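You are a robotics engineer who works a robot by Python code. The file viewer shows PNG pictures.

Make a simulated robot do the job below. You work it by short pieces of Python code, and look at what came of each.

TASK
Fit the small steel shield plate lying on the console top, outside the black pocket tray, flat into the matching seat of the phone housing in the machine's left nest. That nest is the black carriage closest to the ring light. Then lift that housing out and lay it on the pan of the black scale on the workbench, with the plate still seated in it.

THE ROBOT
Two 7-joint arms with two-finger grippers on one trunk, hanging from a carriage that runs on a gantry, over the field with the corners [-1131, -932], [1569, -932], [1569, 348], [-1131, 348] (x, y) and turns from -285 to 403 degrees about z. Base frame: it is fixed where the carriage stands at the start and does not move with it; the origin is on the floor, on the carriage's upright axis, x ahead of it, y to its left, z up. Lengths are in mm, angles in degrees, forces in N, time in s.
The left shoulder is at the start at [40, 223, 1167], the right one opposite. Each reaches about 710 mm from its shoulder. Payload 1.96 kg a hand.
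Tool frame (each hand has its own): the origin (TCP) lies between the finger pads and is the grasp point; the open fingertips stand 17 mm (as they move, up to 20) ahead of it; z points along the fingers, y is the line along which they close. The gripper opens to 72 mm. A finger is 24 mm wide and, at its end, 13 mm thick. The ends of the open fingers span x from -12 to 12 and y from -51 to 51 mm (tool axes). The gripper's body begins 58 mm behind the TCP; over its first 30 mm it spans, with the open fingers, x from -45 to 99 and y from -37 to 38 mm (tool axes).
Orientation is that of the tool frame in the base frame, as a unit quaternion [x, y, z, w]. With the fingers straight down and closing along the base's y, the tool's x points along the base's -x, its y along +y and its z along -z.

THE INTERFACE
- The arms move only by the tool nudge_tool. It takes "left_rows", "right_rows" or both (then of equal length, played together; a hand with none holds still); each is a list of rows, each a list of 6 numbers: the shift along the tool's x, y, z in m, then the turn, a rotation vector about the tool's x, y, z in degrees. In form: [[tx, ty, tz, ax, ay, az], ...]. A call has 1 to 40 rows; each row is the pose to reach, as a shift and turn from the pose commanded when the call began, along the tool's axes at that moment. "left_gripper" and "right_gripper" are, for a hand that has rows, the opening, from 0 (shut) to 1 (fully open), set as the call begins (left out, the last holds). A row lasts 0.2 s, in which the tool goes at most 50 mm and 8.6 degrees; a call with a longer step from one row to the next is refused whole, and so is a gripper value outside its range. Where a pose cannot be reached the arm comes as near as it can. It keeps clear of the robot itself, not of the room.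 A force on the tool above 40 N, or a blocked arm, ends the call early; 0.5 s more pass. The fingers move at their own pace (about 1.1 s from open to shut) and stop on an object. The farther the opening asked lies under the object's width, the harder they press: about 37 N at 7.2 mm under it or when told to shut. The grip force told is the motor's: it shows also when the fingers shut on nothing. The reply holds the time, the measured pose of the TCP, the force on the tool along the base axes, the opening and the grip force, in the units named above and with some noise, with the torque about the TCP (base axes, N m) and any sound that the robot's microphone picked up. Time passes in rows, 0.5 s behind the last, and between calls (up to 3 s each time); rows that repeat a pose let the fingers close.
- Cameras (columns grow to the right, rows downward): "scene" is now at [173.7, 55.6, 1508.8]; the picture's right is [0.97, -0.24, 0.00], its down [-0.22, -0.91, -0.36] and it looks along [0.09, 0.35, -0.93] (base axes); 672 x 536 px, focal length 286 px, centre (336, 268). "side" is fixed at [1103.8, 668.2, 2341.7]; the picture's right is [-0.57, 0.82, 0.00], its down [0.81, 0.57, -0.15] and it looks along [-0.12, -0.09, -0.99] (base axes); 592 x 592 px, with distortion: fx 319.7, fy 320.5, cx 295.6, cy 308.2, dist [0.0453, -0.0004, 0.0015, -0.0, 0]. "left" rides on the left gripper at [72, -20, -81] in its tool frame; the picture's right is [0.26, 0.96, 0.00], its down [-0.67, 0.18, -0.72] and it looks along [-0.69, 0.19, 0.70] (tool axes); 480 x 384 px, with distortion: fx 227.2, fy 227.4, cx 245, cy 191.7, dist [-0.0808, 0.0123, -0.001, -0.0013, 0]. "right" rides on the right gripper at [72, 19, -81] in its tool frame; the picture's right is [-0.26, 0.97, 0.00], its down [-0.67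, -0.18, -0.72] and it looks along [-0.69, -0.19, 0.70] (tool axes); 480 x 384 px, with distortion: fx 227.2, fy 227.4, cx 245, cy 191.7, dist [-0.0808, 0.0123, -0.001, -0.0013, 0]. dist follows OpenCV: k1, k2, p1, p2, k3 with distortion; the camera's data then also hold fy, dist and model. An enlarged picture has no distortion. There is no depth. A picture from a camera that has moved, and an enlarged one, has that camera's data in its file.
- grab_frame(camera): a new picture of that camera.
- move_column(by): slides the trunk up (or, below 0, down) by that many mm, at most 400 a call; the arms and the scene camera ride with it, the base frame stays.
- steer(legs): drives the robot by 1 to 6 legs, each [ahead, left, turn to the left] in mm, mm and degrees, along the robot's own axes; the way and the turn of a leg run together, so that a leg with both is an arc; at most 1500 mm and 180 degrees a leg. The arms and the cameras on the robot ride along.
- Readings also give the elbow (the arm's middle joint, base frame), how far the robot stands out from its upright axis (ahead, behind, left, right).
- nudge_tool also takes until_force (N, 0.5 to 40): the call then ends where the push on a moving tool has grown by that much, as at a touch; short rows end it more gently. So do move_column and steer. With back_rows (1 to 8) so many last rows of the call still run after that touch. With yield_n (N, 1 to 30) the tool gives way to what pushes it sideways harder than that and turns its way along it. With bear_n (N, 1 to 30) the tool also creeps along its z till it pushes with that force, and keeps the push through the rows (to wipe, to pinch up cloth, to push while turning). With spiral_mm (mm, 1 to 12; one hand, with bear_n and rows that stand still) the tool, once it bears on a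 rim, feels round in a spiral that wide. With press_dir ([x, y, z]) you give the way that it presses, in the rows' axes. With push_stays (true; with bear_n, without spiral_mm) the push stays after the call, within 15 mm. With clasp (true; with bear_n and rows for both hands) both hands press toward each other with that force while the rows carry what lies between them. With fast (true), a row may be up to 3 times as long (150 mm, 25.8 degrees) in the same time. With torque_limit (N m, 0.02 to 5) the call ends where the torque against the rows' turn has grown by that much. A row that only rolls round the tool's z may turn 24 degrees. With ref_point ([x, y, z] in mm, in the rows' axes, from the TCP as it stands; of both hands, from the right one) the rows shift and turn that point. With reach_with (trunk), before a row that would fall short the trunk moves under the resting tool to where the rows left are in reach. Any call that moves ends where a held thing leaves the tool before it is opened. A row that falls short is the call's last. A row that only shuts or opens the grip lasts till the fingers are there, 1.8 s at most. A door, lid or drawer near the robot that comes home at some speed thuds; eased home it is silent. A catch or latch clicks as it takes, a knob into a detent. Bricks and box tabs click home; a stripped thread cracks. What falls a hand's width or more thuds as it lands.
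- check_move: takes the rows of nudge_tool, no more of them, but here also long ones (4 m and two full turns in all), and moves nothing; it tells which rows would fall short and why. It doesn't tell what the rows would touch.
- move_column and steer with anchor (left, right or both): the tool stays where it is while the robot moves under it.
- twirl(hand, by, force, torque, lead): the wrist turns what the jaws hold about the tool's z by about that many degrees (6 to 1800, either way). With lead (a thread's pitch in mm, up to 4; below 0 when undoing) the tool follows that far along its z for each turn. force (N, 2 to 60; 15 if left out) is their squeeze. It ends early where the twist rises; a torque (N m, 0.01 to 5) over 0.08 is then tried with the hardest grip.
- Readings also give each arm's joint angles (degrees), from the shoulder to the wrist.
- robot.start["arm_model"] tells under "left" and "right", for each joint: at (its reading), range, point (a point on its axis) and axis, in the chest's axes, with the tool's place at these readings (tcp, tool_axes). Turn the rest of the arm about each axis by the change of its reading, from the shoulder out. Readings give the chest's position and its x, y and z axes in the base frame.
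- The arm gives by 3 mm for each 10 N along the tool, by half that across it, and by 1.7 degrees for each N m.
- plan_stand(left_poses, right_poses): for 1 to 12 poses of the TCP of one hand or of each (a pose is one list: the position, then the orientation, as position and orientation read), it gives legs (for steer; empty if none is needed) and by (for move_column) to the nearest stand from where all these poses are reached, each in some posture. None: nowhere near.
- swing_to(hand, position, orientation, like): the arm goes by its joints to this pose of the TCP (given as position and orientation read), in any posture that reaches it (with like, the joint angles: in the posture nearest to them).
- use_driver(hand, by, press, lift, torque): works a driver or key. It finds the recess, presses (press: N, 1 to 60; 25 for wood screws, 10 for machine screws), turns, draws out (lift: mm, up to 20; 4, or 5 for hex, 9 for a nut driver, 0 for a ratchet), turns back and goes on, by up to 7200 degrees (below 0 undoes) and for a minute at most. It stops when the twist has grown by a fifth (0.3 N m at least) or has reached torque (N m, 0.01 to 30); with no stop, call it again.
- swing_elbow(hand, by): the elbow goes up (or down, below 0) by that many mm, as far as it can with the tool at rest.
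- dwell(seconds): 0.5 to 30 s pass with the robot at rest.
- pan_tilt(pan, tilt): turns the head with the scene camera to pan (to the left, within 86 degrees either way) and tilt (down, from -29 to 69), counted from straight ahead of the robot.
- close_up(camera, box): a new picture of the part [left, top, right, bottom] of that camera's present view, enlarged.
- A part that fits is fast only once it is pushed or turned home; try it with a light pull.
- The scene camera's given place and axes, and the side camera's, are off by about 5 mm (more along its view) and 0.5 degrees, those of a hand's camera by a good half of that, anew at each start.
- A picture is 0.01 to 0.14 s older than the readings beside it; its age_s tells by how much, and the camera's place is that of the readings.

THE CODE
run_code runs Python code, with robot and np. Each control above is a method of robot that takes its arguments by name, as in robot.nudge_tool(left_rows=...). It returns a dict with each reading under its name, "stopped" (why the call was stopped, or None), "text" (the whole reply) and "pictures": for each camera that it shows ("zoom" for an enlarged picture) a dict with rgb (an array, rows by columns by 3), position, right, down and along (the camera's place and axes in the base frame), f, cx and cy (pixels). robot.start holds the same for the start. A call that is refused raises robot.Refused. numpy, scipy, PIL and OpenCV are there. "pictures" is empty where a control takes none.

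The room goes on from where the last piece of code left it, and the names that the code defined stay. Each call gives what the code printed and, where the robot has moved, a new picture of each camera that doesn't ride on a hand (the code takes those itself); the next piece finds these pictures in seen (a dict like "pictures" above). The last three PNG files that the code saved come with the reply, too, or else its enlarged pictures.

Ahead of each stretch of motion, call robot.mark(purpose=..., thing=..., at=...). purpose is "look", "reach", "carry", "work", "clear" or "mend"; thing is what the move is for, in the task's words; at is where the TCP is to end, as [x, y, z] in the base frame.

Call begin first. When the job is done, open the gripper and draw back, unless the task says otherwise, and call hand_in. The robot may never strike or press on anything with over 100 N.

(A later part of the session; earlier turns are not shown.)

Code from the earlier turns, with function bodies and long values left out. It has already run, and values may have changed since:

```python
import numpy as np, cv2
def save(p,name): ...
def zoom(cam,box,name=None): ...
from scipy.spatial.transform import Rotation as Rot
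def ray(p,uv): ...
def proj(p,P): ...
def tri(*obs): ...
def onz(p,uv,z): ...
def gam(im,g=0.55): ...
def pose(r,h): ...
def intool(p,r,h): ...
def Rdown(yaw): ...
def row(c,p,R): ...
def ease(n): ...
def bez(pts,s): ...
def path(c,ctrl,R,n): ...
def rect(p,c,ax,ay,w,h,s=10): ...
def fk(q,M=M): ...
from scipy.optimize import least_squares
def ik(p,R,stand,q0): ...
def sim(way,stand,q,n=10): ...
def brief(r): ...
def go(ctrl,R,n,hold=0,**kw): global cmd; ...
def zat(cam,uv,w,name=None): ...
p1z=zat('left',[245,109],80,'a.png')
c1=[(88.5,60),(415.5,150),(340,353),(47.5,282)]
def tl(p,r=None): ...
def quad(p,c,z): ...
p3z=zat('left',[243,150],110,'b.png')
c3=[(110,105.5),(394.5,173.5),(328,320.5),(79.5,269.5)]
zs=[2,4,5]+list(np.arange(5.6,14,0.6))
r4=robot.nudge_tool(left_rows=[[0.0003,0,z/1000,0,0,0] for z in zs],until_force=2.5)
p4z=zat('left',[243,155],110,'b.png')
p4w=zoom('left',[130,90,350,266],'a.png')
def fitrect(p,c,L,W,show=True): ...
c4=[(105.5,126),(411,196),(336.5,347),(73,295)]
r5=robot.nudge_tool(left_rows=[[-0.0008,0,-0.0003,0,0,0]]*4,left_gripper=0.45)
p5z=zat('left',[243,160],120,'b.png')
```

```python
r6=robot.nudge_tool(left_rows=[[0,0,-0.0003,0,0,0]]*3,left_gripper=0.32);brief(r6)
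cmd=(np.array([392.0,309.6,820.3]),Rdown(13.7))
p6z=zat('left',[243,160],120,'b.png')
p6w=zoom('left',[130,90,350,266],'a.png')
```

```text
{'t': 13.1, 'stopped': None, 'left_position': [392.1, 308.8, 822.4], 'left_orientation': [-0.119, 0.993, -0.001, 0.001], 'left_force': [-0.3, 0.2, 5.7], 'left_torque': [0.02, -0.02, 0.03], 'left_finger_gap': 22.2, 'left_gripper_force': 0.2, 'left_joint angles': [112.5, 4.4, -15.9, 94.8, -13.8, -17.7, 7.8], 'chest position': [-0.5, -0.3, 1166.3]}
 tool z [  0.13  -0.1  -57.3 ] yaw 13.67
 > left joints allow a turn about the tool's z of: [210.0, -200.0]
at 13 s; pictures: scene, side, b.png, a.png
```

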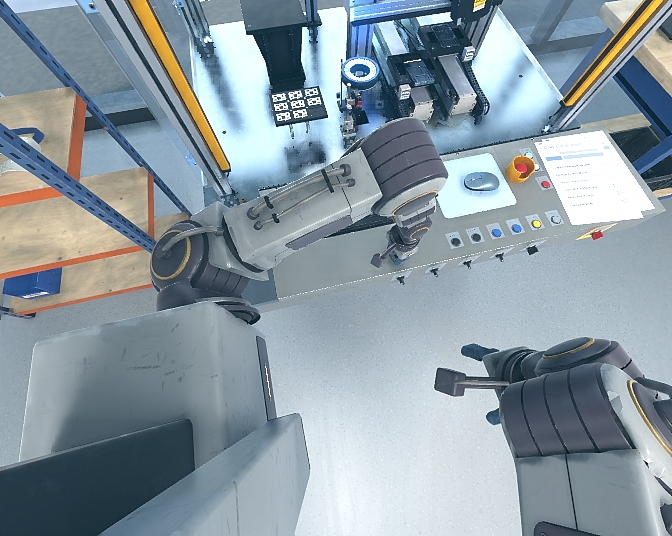

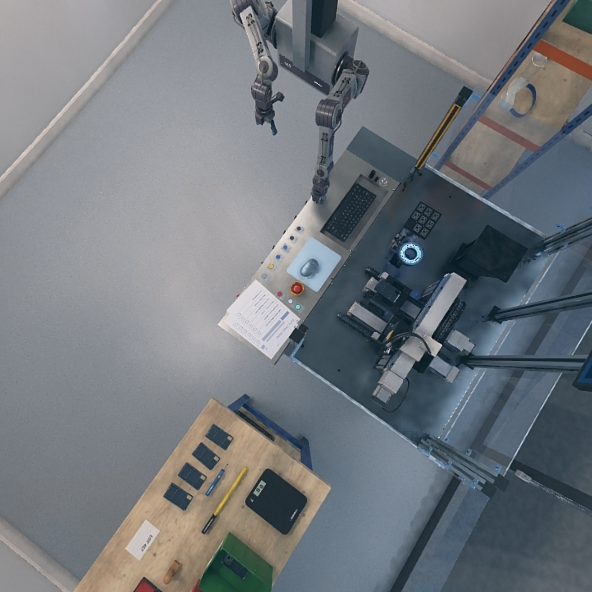

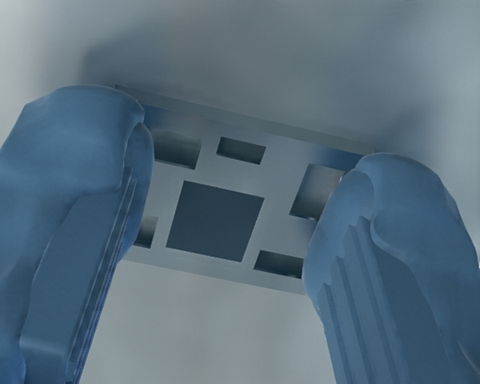

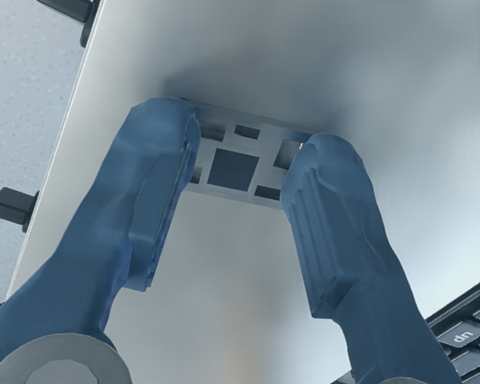

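```python
t1=zat('left',[200,155],80);t2=zat('left',[280,172],80)
def up(im,k=2): return cv2.resize(im,None,fx=k,fy=k,interpolation=cv2.INTER_CUBIC)
def st(im):
    a=im.astype(float);lo_,hi_=np.percentile(a,[0.5,90]);return np.clip((a-lo_)/(hi_-lo_)*255,0,255).astype(np.uint8)
save(up(st(np.hstack([t1['rgb'],t2['rgb']])),1.6),'a.png')
s5=zoom('scene',[380,242,416,271],'b.png')
d5=zoom('side',[306,184,336,214],'c.png')
# plate model features from p1z (black square corners)
x1=fitrect(p1z,c1,36,26)
sq=np.array([onz(tl(p1z),uv,x1[2]) for uv in [(178.5,180.5),(275,206),(246.5,299.5),(154.5,277)]])[:,:2]-x1[:2];print(sq)
def fitm(p,c,m,show=True):
    p=tl(p)
    def f(x):
        a=np.radians(x[3]);R=np.array([[np.cos(a),-np.sin(a)],[np.sin(a),np.cos(a)]])
        return (proj(p,np.c_[np.array(m)@R.T+x[:2],np.full(len(m),x[2])])-np.array(c)).ravel()
    s=least_squares(f,[0,0,25,0])
    if show: print(s.x,'res',np.abs(s.fun).max().round(2))
    return s.x
fitm(p4z,[(191,219.5),(280,238.5),(254.5,308),(169.5,292)],sq)
fitm(p5z,[(186,192),(267,209),(244.5,273),(167,258)],sq)
fitm(p6z,[(184.5,180.5),(264,197.5),(242,261.5),(166,246.5)],sq)
```

```text
[ 4.26 -2.86 59.86 -0.01] res 0.22
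[[ 2.94 -6.04]
 [ 2.92  5.06]
 [-9.07  5.06]
 [-9.09 -6.06]]
[-2.33 -1.17 11.71 -0.23] res 0.47
[-2.68 -2.37 12.96 -0.25] res 0.46
[-2.95 -2.66 15.65 -0.24] res 0.37
at 13 s; pictures: a.png, b.png, c.png
```

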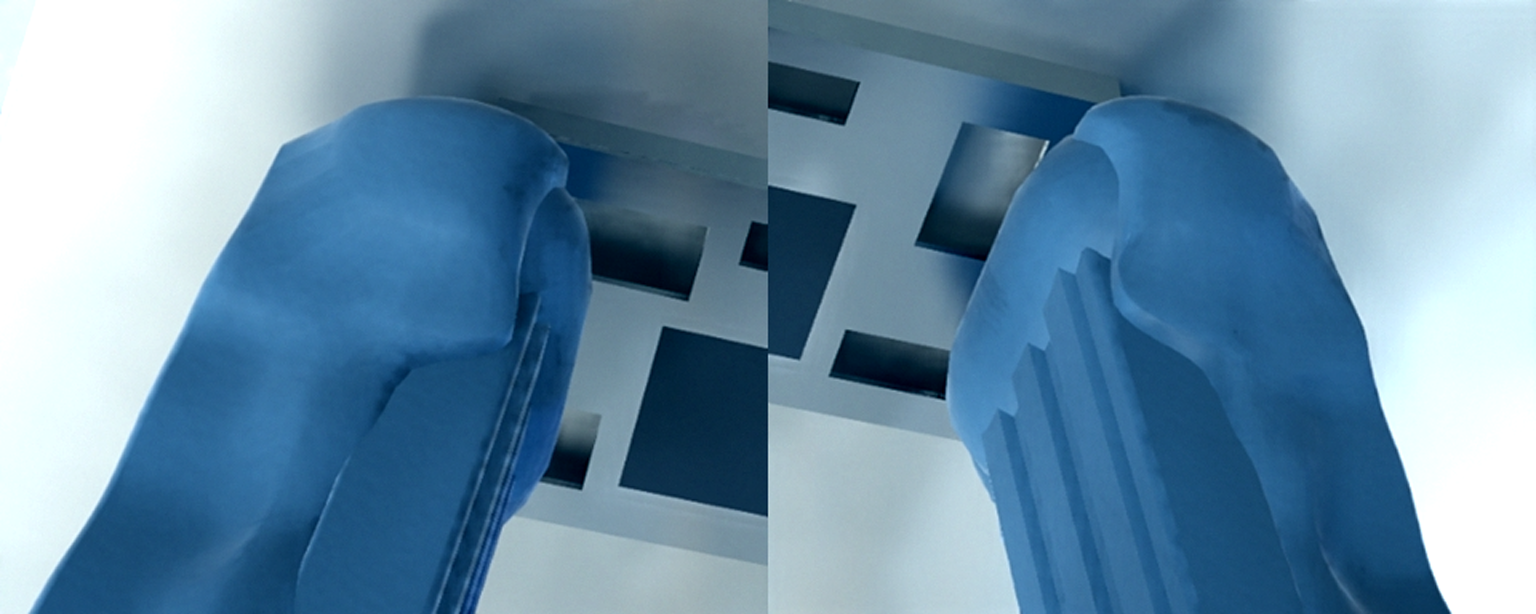

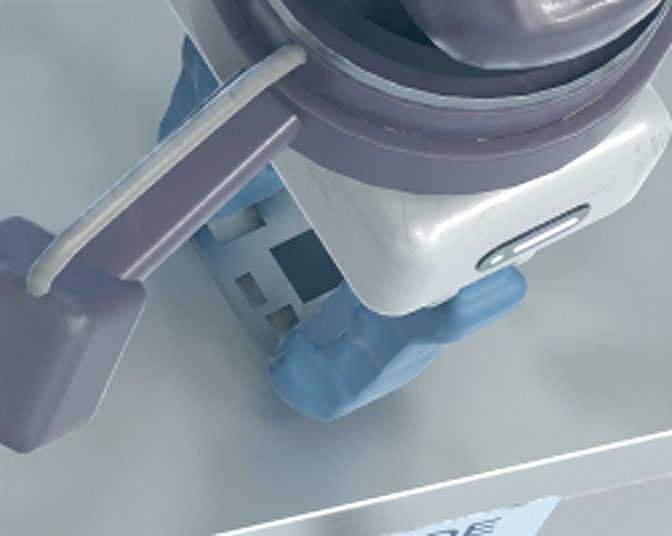

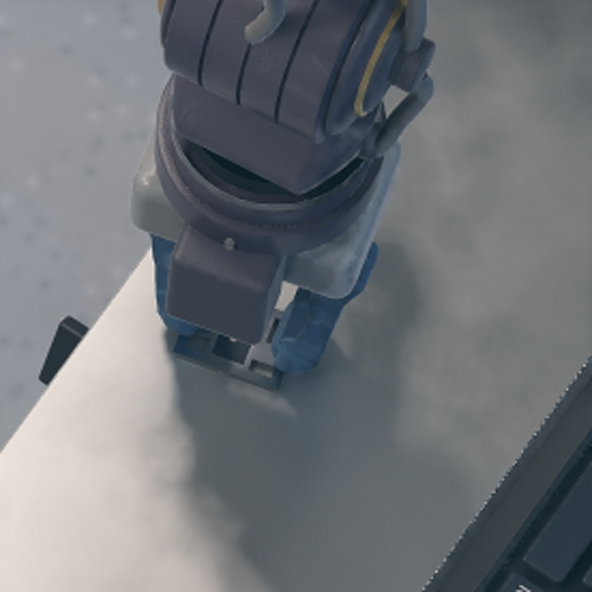

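```python
def yz(p,x0,yr=(-45,45),zr=(-15,25),s=12):
    return rect(tl(p),[x0,np.mean(yr),np.mean(zr)],[0,1,0],[0,0,-1],yr[1]-yr[0],zr[1]-zr[0],s)
def grid(im,yr,zr,s):
    im=np.ascontiguousarray(im)
    for y in range(yr[0],yr[1]+1,5):
        cv2.line(im,(int((y-yr[0])*s),0),(int((y-yr[0])*s),8),(255,0,0),1);cv2.putText(im,str(y),(int((y-yr[0])*s)-8,20),0,.4,(255,0,0))
    for z in range(zr[0],zr[1]+1,5):
        cv2.line(im,(0,int((z-zr[0])*s)),(8,int((z-zr[0])*s)),(255,0,0),1);cv2.putText(im,str(z),(10,int((z-zr[0])*s)+4),0,.4,(255,0,0))
    return im
ims=[grid(gam(yz(p,12,(-45,45),(-10,20),12),.7),(-45,45),(-10,20),12) for p in [p4w,p5z,p6z]]
save(np.vstack(ims),'a.png')
def xy(p,z0,s=12):
    return grid(gam(rect(tl(p),[0,0,z0],[0,1,0],[-1,0,0],90,40,s),.7),(-45,45),(-20,20),s)
save(np.vstack([xy(p,9) for p in [p4w,p5z,p6z]]),'b.png')
zsr=zoom('scene',[455,338,495,370],None);zsr2=zoom('scene',[478,400,518,432],None)
save(gam(np.hstack([zsr['rgb'],zsr2['rgb']]),.7),'c.png')
```

```text
at 13 s; pictures: a.png, b.png, c.png
```

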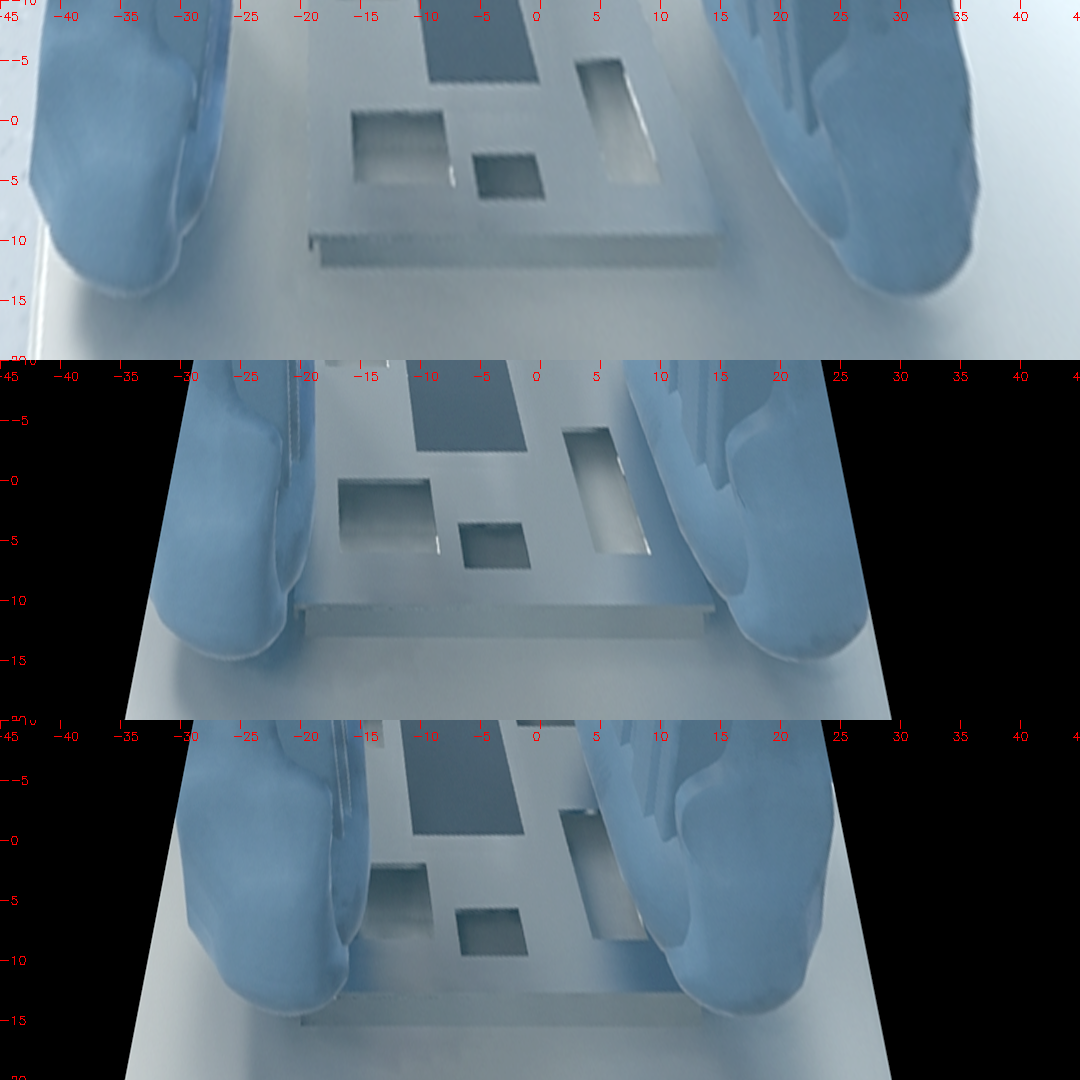

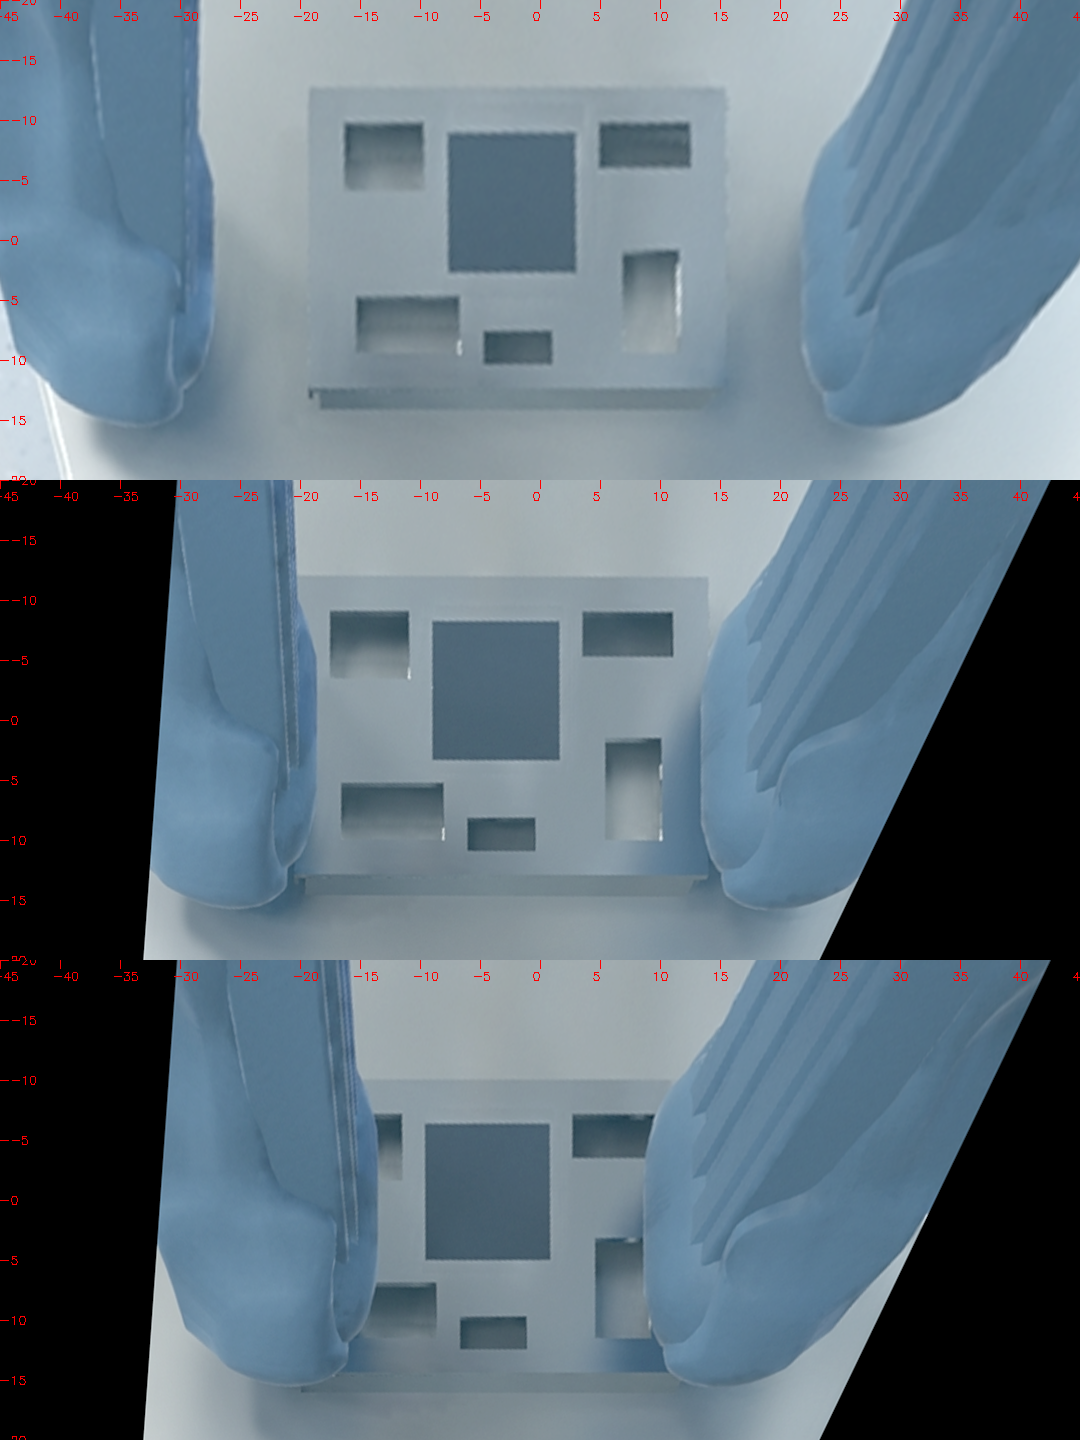

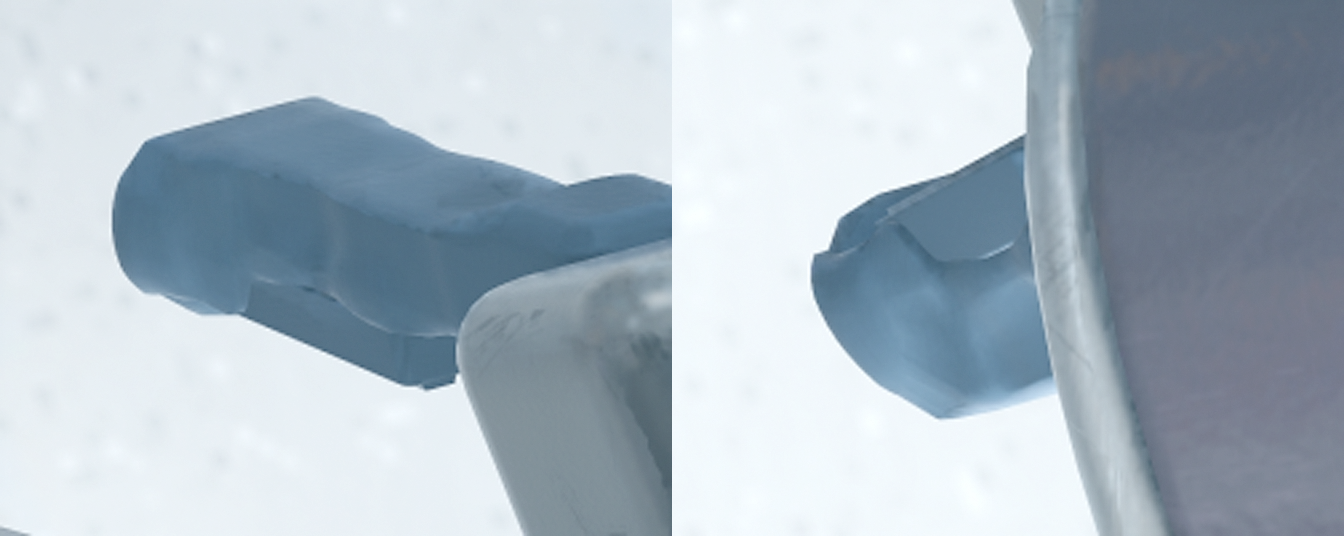

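```python
robot.mark(purpose='mend',thing='steel shield plate',at=[393,310,819])
r7=robot.nudge_tool(left_rows=[[x/1000,0,z/1000,0,0,0] for x,z in [(0,-3),(-.5,-3),(-1.2,-1.5),(-1.2,1),(-1.2,3),(-1.2,4.5),(-1.2,5.3)]],left_gripper=0.55);brief(r7)
p7z=zat('left',[243,160],120,'a.png')
r8=robot.nudge_tool(left_rows=[[0]*6]*3,left_gripper=0.44);brief(r8)
cmd=(np.array([393.2,309.9,815.0]),Rdown(13.7))
p8z=zat('left',[243,160],120,'b.png')
save(np.vstack([grid(gam(yz(p,12,(-45,45),(-10,20),12),.7),(-45,45),(-10,20),12) for p in [p7z,p8z]]),'c.png')
```

```text
{'t': 14.7, 'stopped': None, 'left_position': [392.0, 310.1, 820.0], 'left_orientation': [-0.119, 0.993, 0.0, 0.001], 'left_force': [-3.4, -1.5, 13.0], 'left_torque': [0.02, 0.1, 0.01], 'left_finger_gap': 38.8, 'left_gripper_force': 0.0, 'left_joint angles': [112.0, 4.5, -15.8, 94.3, -13.7, -17.7, 7.8], 'chest position': [-0.8, -0.3, 1166.5]}
 tool z [  0.11   0.01 -57.3 ] yaw 13.67
 > left joints allow a turn about the tool's z of: [210.0, -200.0]
{'t': 15.8, 'stopped': None, 'left_position': [393.6, 310.6, 821.5], 'left_orientation': [-0.12, 0.993, -0.001, 0.001], 'left_force': [-2.3, -0.7, 15.7], 'left_torque': [0.02, 0.1, -0.01], 'left_finger_gap': 30.3, 'left_gripper_force': 0.1, 'left_joint angles': [112.1, 4.5, -15.9, 94.3, -13.7, -17.9, 7.8], 'chest position': [-0.4, 0.0, 1166.3]}
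 tool z [  0.13  -0.1  -57.3 ] yaw 13.78
 > left joints allow a turn about the tool's z of: [210.0, -200.0]
at 16 s; pictures: scene, side, a.png, b.png, c.png
```

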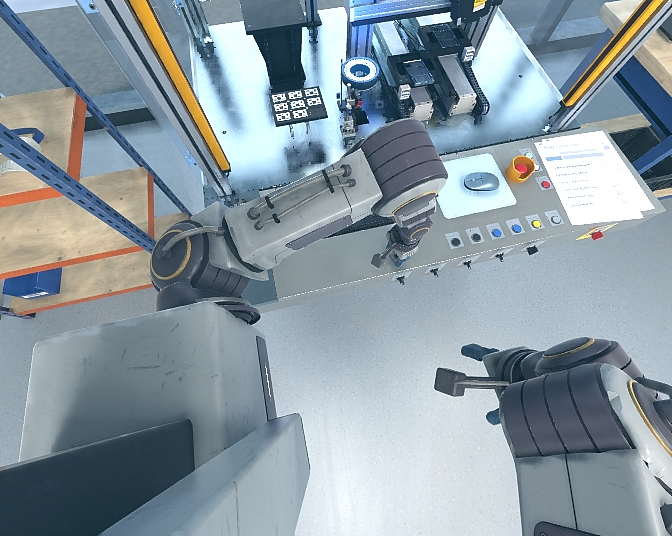

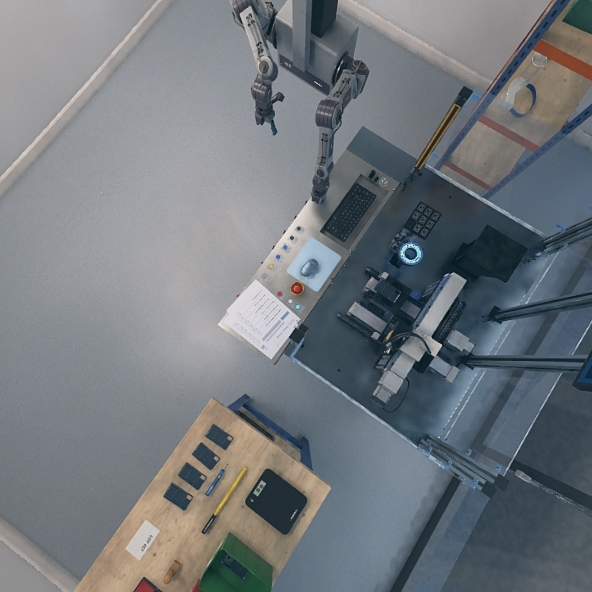

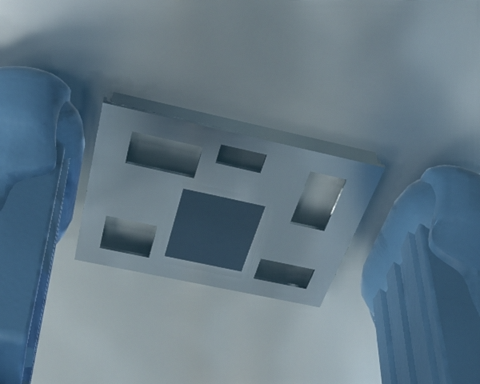

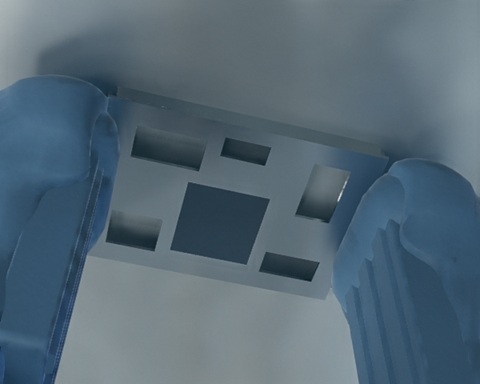

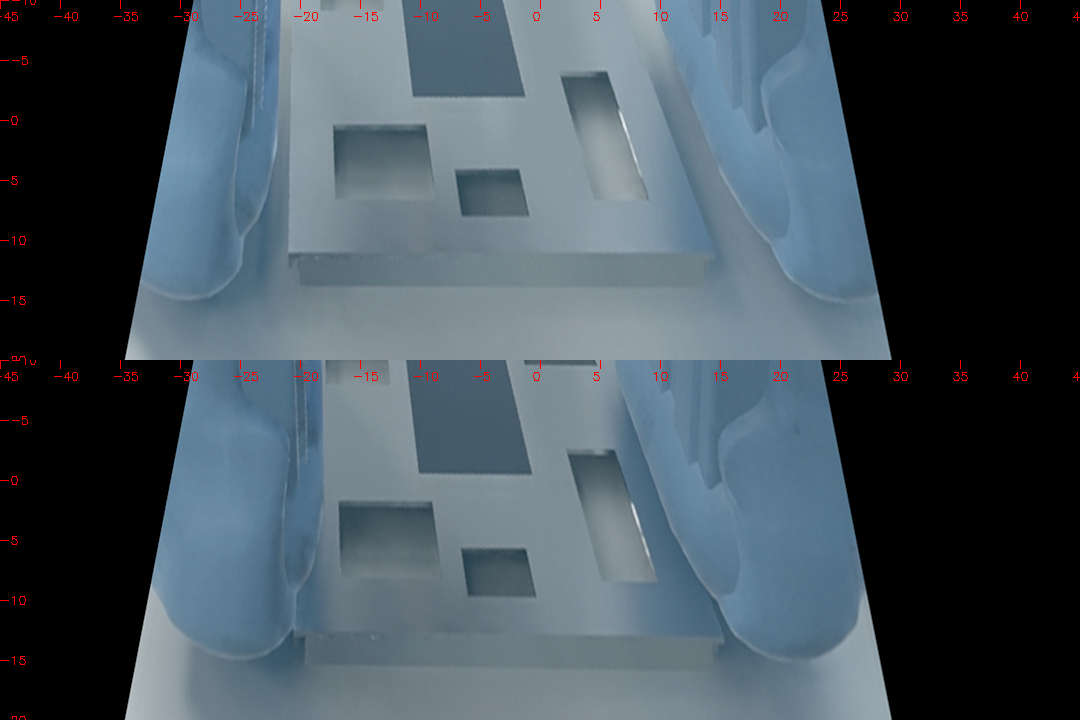

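```python
e1=zoom('left',[80,0,320,192],'a.png')
e2=zoom('left',[130,20,210,84],'b.png')
x7=fitrect(p7z,[(103,102.5),(385.5,166.5),(319,306),(75,259)],36,26)
fitm(p7z,[(183,189),(265,206.5),(242,270.5),(164.5,255.5)],sq)
x8=fitm(p8z,[(189,182),(269.5,199.5),(247,264),(170,249),(389.5,158.5),(324,299.5)],np.r_[sq,[[13,18],[-13,18]]])
e3=zoom('scene',[370,250,430,298],'c.png')
```

```text
[-1.91 -2.89 12.53 -0.07] res 0.84
[-2.18 -2.84 12.79 -0.17] res 0.26
[-1.5  -2.3  13.67 -0.35] res 0.74
at 16 s; pictures: a.png, b.png, c.png
```

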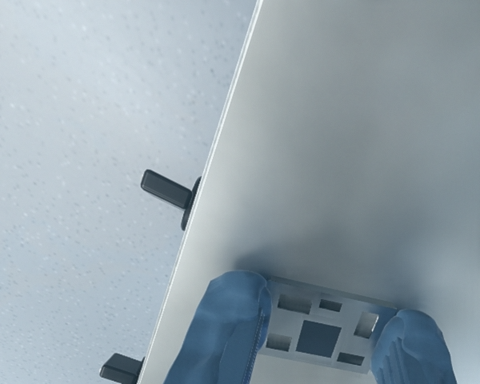

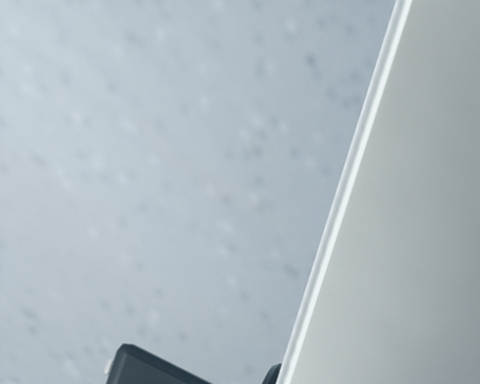

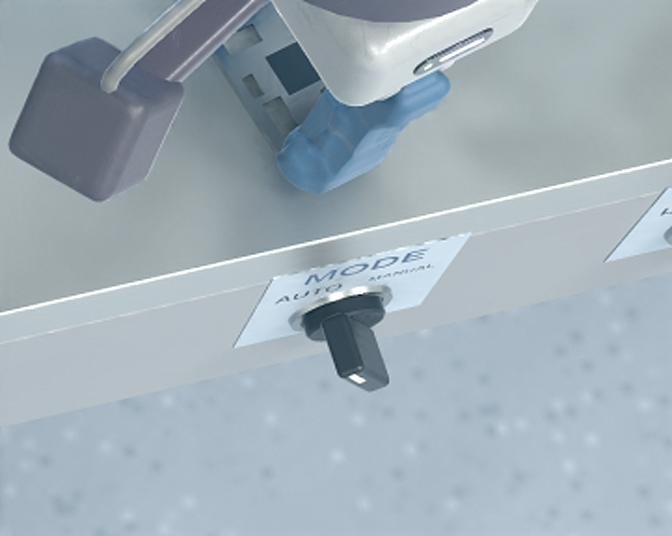

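```python
zc_=16.7
E=np.array([onz(tl(e2),uv,zc_) for uv in [(396,0),(277,383)]]+[onz(tl(e1),uv,zc_) for uv in [(257,0),(136,383)]]);print(E)
Ei=np.array([onz(tl(e2),uv,zc_) for uv in [(412,0),(290,383)]]);print(Ei)
d=E[3]-E[2];d/=np.linalg.norm(d);n=np.array([d[1],-d[0],0]);print(np.degrees(np.arctan2(d[1],-d[0])),n)
print('plate centre to edge',(np.r_[x8[:2],zc_]-E)@n,(np.r_[x8[:2],zc_]-Ei)@n)
print('switch',tri((e3,(352,373)),(e1,(146,180))))
```

```text
[[ 56.36 -32.53  16.7 ]
 [ 30.21 -38.86  16.7 ]
 [ 63.86 -30.69  16.7 ]
 [-41.62 -56.81  16.7 ]]
[[ 56.63 -31.54  16.7 ]
 [ 30.48 -37.88  16.7 ]]
-13.911684763775344 [-0.24  0.97  0.  ]
plate centre to edge [43.25 43.11 43.27 43.27] [42.36 42.22]
switch (array([402.43, 248.88, 766.29]), np.float64(3.1335129427925907))
at 16 s; pictures: none, as the robot has not moved
```

```python
robot.mark(purpose='work',thing='steel shield plate',at=[393,271.4,821])
c0_=cmd
rows=[row(c0_,[393.0,309.8,817.2],Rdown(13.7)),row(c0_,[393.0,309.6,818.3],Rdown(13.7))]
for s in ease(12):
    rows.append(row(c0_,[393.0,309.6+(271.2-309.6)*s,818.3],Rdown(13.7-13.7*min(1,s/0.8))))
r9=robot.nudge_tool(left_rows=[[float(x) for x in r] for r in rows]);brief(r9)
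cmd=(np.array([393.0,271.2,818.3]),Rdown(0))
p9z=zat('left',[243,155],120,'b.png')
p9w=zoom('left',[130,40,350,216],'a.png')
s9=zoom('scene',[370,250,420,290],'c.png')
```

```text
{'t': 18.9, 'stopped': None, 'left_position': [394.4, 274.2, 823.5], 'left_orientation': [0.0, 1.0, 0.005, 0.001], 'left_force': [0.1, 2.7, 8.7], 'left_torque': [0.23, 0.0, -0.02], 'left_finger_gap': 31.5, 'left_gripper_force': 1.4, 'left_joint angles': [112.7, -2.4, -14.6, 96.6, -14.4, -16.4, 0.6], 'chest position': [-0.6, 0.6, 1166.9]}
 tool z [  0.11   0.57 -57.3 ] yaw 0.0
 > left joints allow a turn about the tool's z of: [190.0, -210.0]
at 19 s; pictures: scene, side, b.png, a.png, c.png
```

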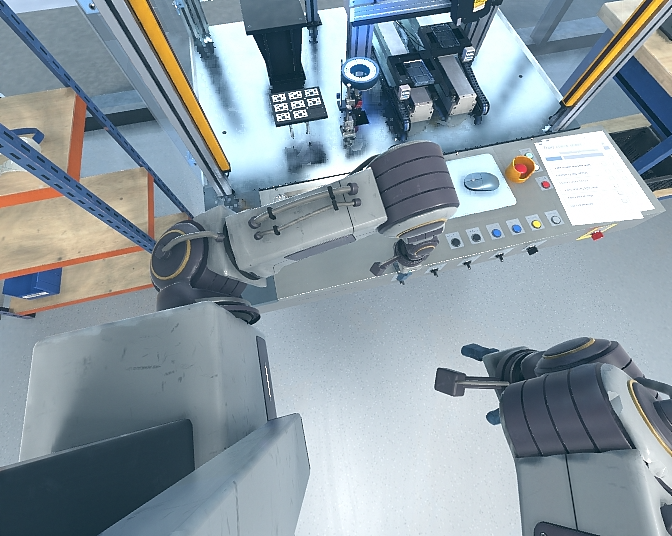

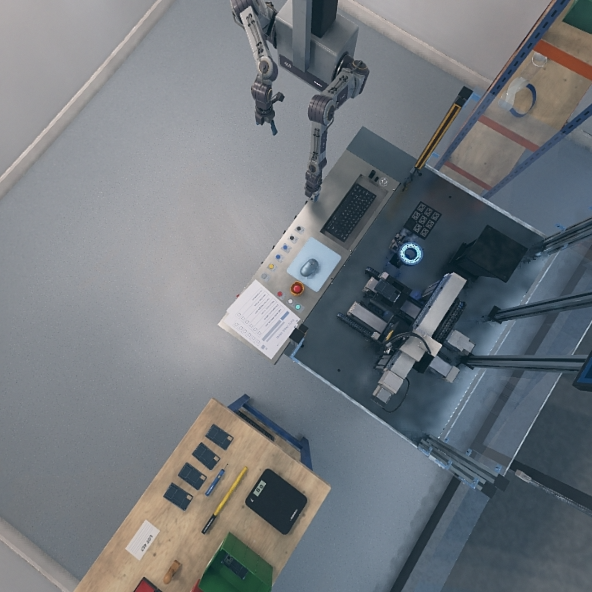

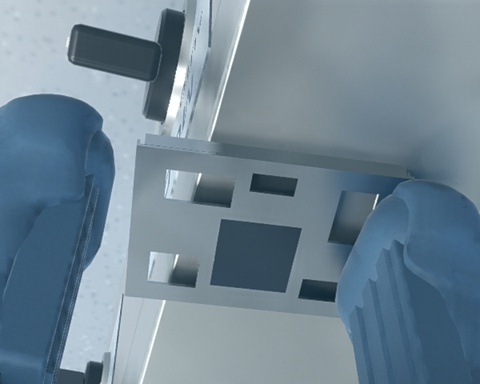

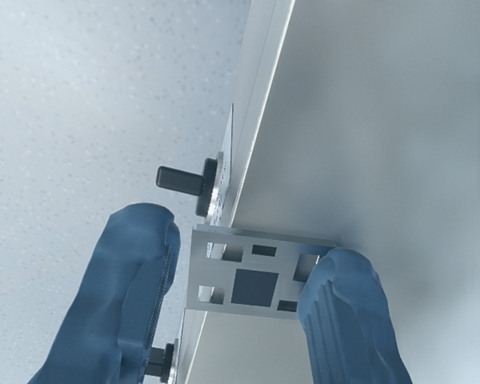

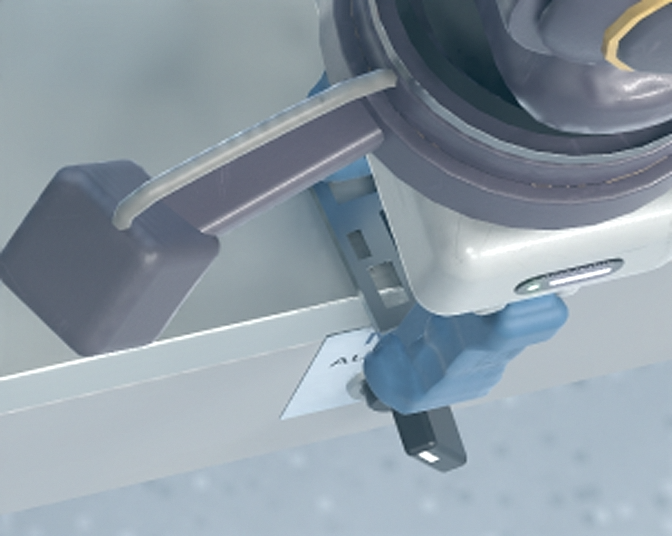

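```python
def pnp(p,c,m,x0=(0,0,20,0,0,0),show=True):
    m=np.array(m,float)
    if m.shape[1]==2: m=np.c_[m,np.zeros(len(m))]
    def f(x):
        return (proj(tl(p),Rot.from_rotvec(x[3:],degrees=True).apply(m)+x[:3])-np.array(c)).ravel()
    s=least_squares(f,x0)
    if show: print(s.x,'res',np.abs(s.fun).max().round(2))
    return s.x
cc=[(220.5,219),(302,228),(286,293),(209.5,285),(137,144.5),(124,295)];mm=np.r_[sq,[[13,-18],[-13,-18]]]
x9=fitm(p9z,cc,mm);pnp(p9z,cc,mm)
def top(p,z0,yr=(-40,40),xr=(-30,30),s=12):
    return grid(gam(rect(tl(p),[np.mean(xr),np.mean(yr),z0],[0,1,0],[-1,0,0],yr[1]-yr[0],xr[1]-xr[0],s),.8),yr,xr,s)
save(top(p9z,x9[2]+3),'a.png')
print(np.array([onz(tl(p9z),uv,x9[2]+3) for uv in [(250,0),(210,138),(164,303),(141,383)]]))
```

```text
[-3.1   2.87 14.5  -6.45] res 0.96
[-2.96  2.85 14.38  0.8   0.09 -6.2 ] res 0.57
[[ 28.05  -7.31  17.5 ]
 [  9.13  -7.44  17.5 ]
 [-20.94  -7.37  17.5 ]
 [-39.86  -7.44  17.5 ]]
at 19 s; pictures: a.png
```

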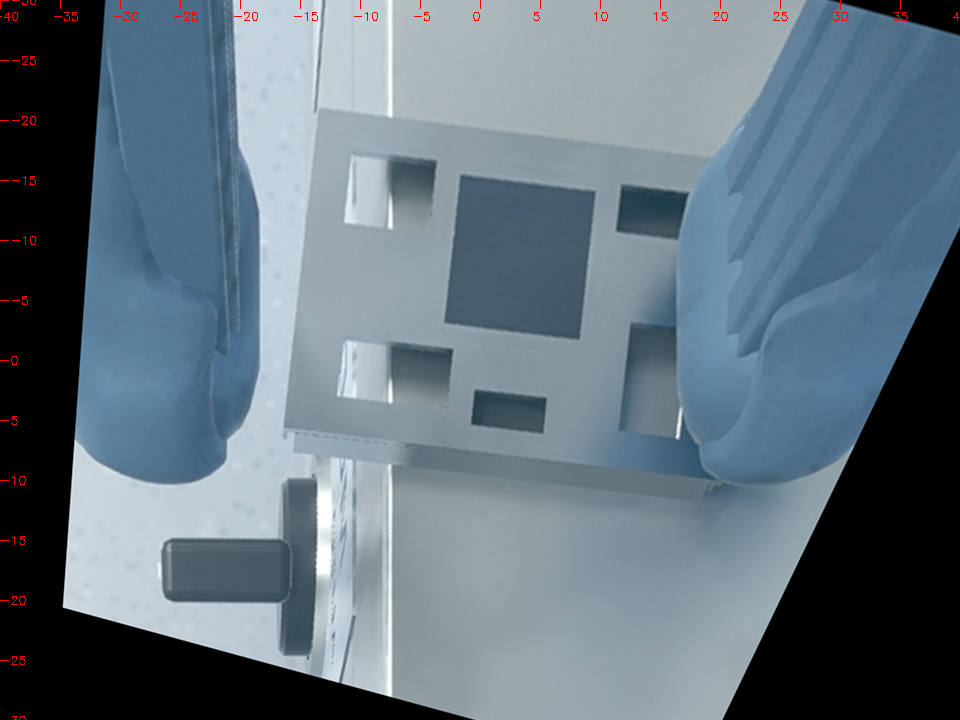

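```python
def via(pts,R=None,**kw):
    global cmd
    R=cmd[1] if R is None else R
    rows=[[float(x) for x in row(cmd,p,R)] for p in pts]
    r=robot.nudge_tool(left_rows=rows,**kw);cmd=(np.array(pts[-1],float),R)
    if r['stopped']: cmd=(np.array(r['left_position'],float),R)
    brief(r);return r
r10=via([[393,272,821],[393.5,273.5,824],[395.5,278,825],[397.5,282,823.5],[397.5,282.5,821],[397.5,282.5,819.2]])
p10z=zat('left',[235,150],130,'b.png')
save(top(p10z,15.2),'a.png')
```

```text
{'t': 20.5, 'stopped': None, 'left_position': [396.8, 280.5, 820.1], 'left_orientation': [0.001, 1.0, 0.002, -0.001], 'left_force': [-0.6, 0.3, 0.1], 'left_torque': [0.0, 0.01, -0.05], 'left_finger_gap': 31.5, 'left_gripper_force': 0.1, 'left_joint angles': [111.8, -0.6, -15.5, 94.4, -15.2, -17.6, -0.7], 'chest position': [-0.0, 0.6, 1166.2]}
 tool z [ -0.11   0.23 -57.3 ] yaw -0.11
 > left joints allow a turn about the tool's z of: [190.0, -210.0]
at 21 s; pictures: scene, side, b.png, a.png
```

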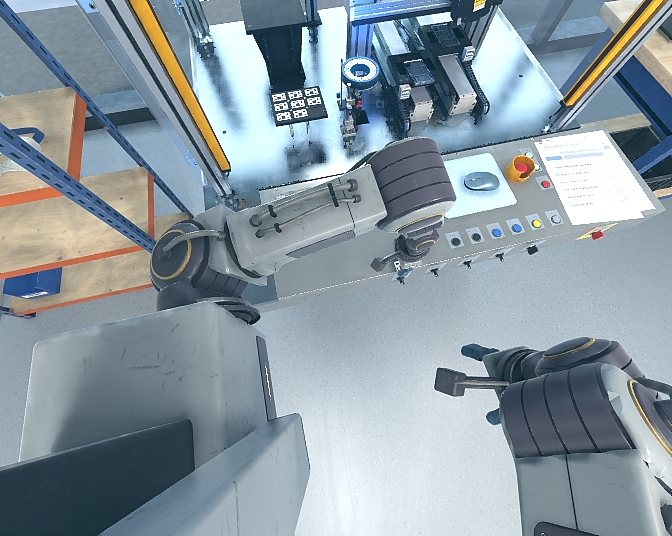

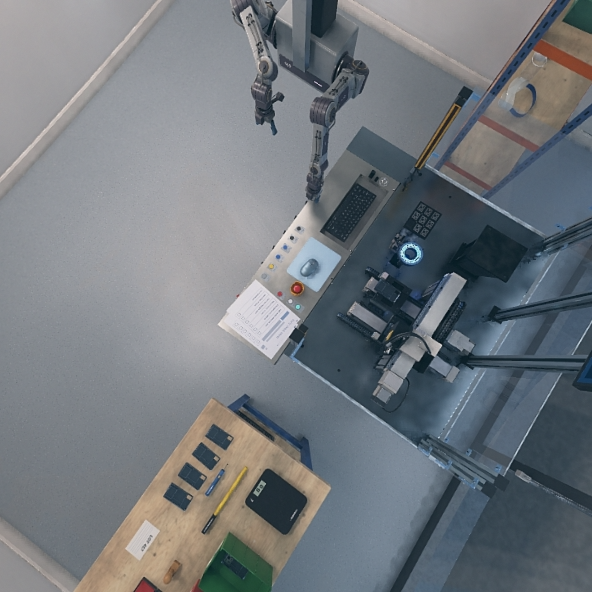

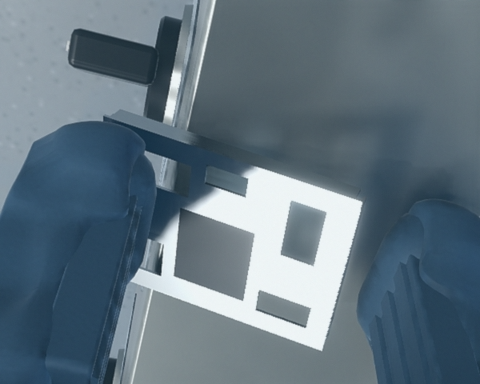

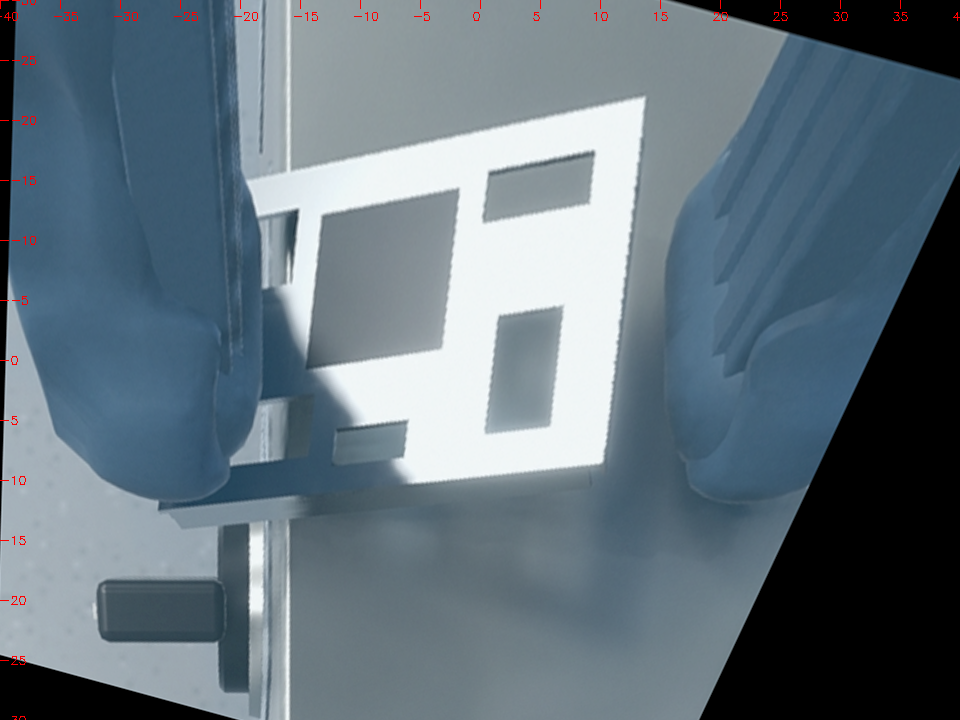

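```python
cc=[(180,207.5),(254,234),(243,301),(173.5,275),(104,117),(362,202),(322,350)];mm=np.r_[sq,[[13,-18],[13,18],[-13,18]]]
x10=pnp(p10z,cc,mm)
Rp=Rot.from_rotvec(x10[3:],degrees=True);print(Rp.apply([[13,-18,0],[13,18,0],[-13,18,0],[-13,-18,0]])+x10[:3])
print(np.array([onz(tl(p10z),uv,15.5) for uv in [(215,0),(190,128),(151,295),(131,383)]]))
```

```text
[  0.83  -8.65   9.81 -20.01  -1.08  -6.43] res 0.85
[[ 11.71 -26.83  16.43]
 [ 15.77   6.77   4.17]
 [-10.06   9.54   3.19]
 [-14.12 -24.07  15.44]]
[[ 30.95 -15.91  15.5 ]
 [ 13.54 -15.53  15.5 ]
 [-17.26 -15.84  15.5 ]
 [-38.86 -15.97  15.5 ]]
at 21 s; pictures: none, as the robot has not moved
```

```python
robot.mark(purpose='mend',thing='steel shield plate',at=[397.5,282.5,824])
r11=via([[397.5,282.5,z] for z in [819.8,820.6,821.5,822.6,824]])
p11z=zat('left',[230,145],130,'b.png')
save(top(p11z,20),'a.png')
```

```text
{'t': 22.0, 'stopped': None, 'left_position': [397.3, 282.1, 824.3], 'left_orientation': [0.001, 1.0, 0.002, -0.001], 'left_force': [0.7, -0.8, -0.4], 'left_torque': [-0.03, 0.02, 0.02], 'left_finger_gap': 31.5, 'left_gripper_force': 0.1, 'left_joint angles': [112.6, -0.7, -15.6, 95.1, -15.3, -17.8, -0.7], 'chest position': [-0.0, 0.6, 1166.2]}
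 tool z [ -0.11   0.23 -57.3 ] yaw -0.11
 > left joints allow a turn about the tool's z of: [190.0, -210.0]
at 22 s; pictures: scene, side, b.png, a.png
```

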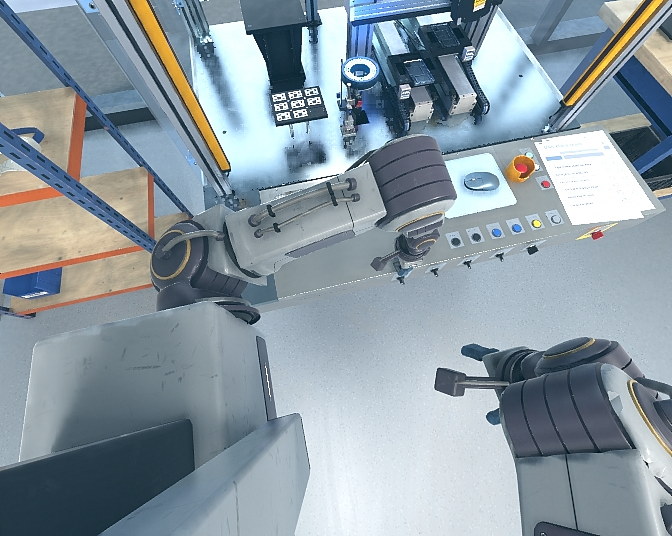

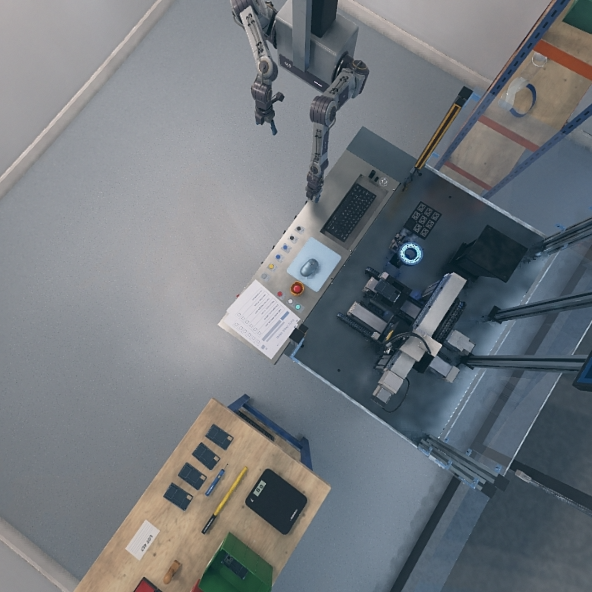

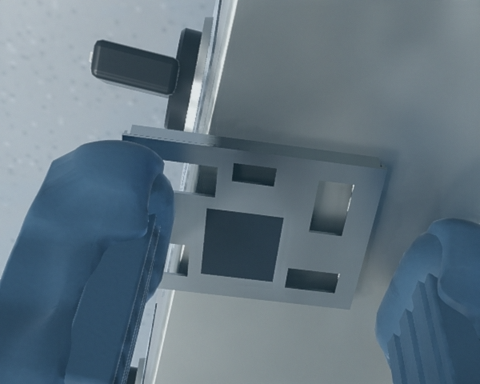

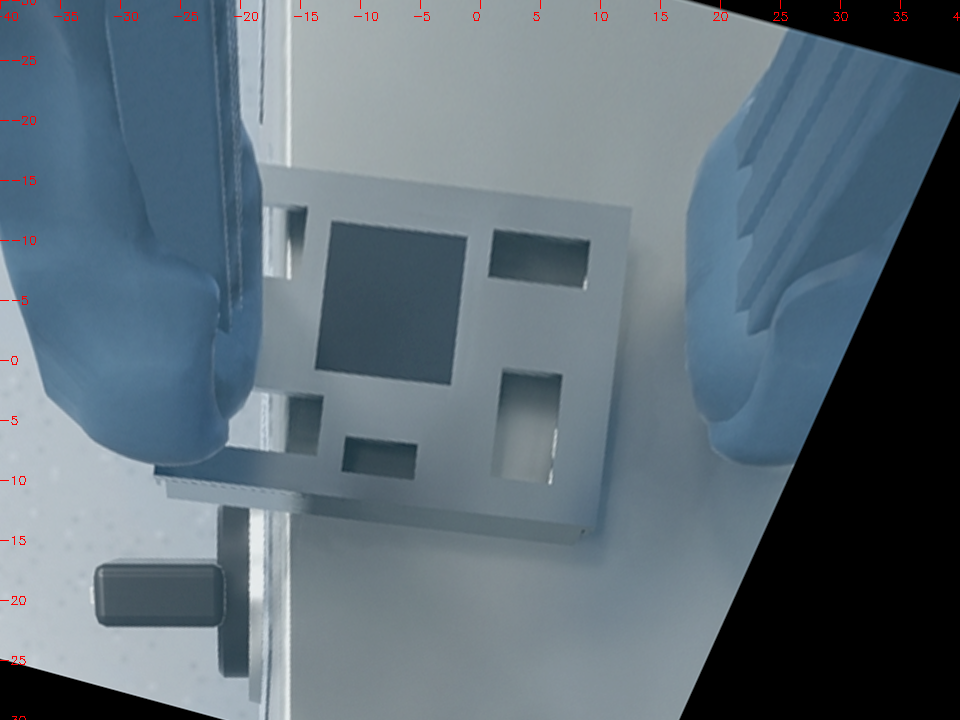

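```python
cc=[(207,208),(283,217.5),(273.5,282),(201,273),(122,134),(385.5,166),(350,308.5)];mm=np.r_[sq,[[13,-18],[13,18],[-13,18]]]
pnp(p11z,cc,mm)
robot.mark(purpose='work',thing='steel shield plate',at=[401,270,819.5])
r12=via([[398.5,281,824],[400.3,278.3,824],[401,277.3,823],[401,277.3,821],[401,277,819.6],[401,276,819.2]]+[[401,y,819.2] for y in [274.8,273.6,272.5,271.5,270.7,270.2]],left_gripper=0.57)
p12z=zat('left',[235,150],130,'b.png')
save(top(p12z,15.2),'a.png')
```

```text
[ 0.36 -7.52 17.51  0.4  -1.56 -7.05] res 0.79
{'t': 24.6, 'stopped': None, 'left_position': [401.4, 271.2, 819.9], 'left_orientation': [0.001, 1.0, 0.002, -0.001], 'left_force': [-0.2, -0.1, 0.0], 'left_torque': [0.05, 0.0, 0.0], 'left_finger_gap': 41.1, 'left_gripper_force': 0.1, 'left_joint angles': [111.8, -2.0, -14.0, 94.0, -14.4, -18.0, 1.0], 'chest position': [-0.0, 0.6, 1166.2]}
 tool z [ -0.11   0.23 -57.3 ] yaw -0.11
 > left joints allow a turn about the tool's z of: [190.0, -210.0]
at 25 s; pictures: scene, side, b.png, a.png
```

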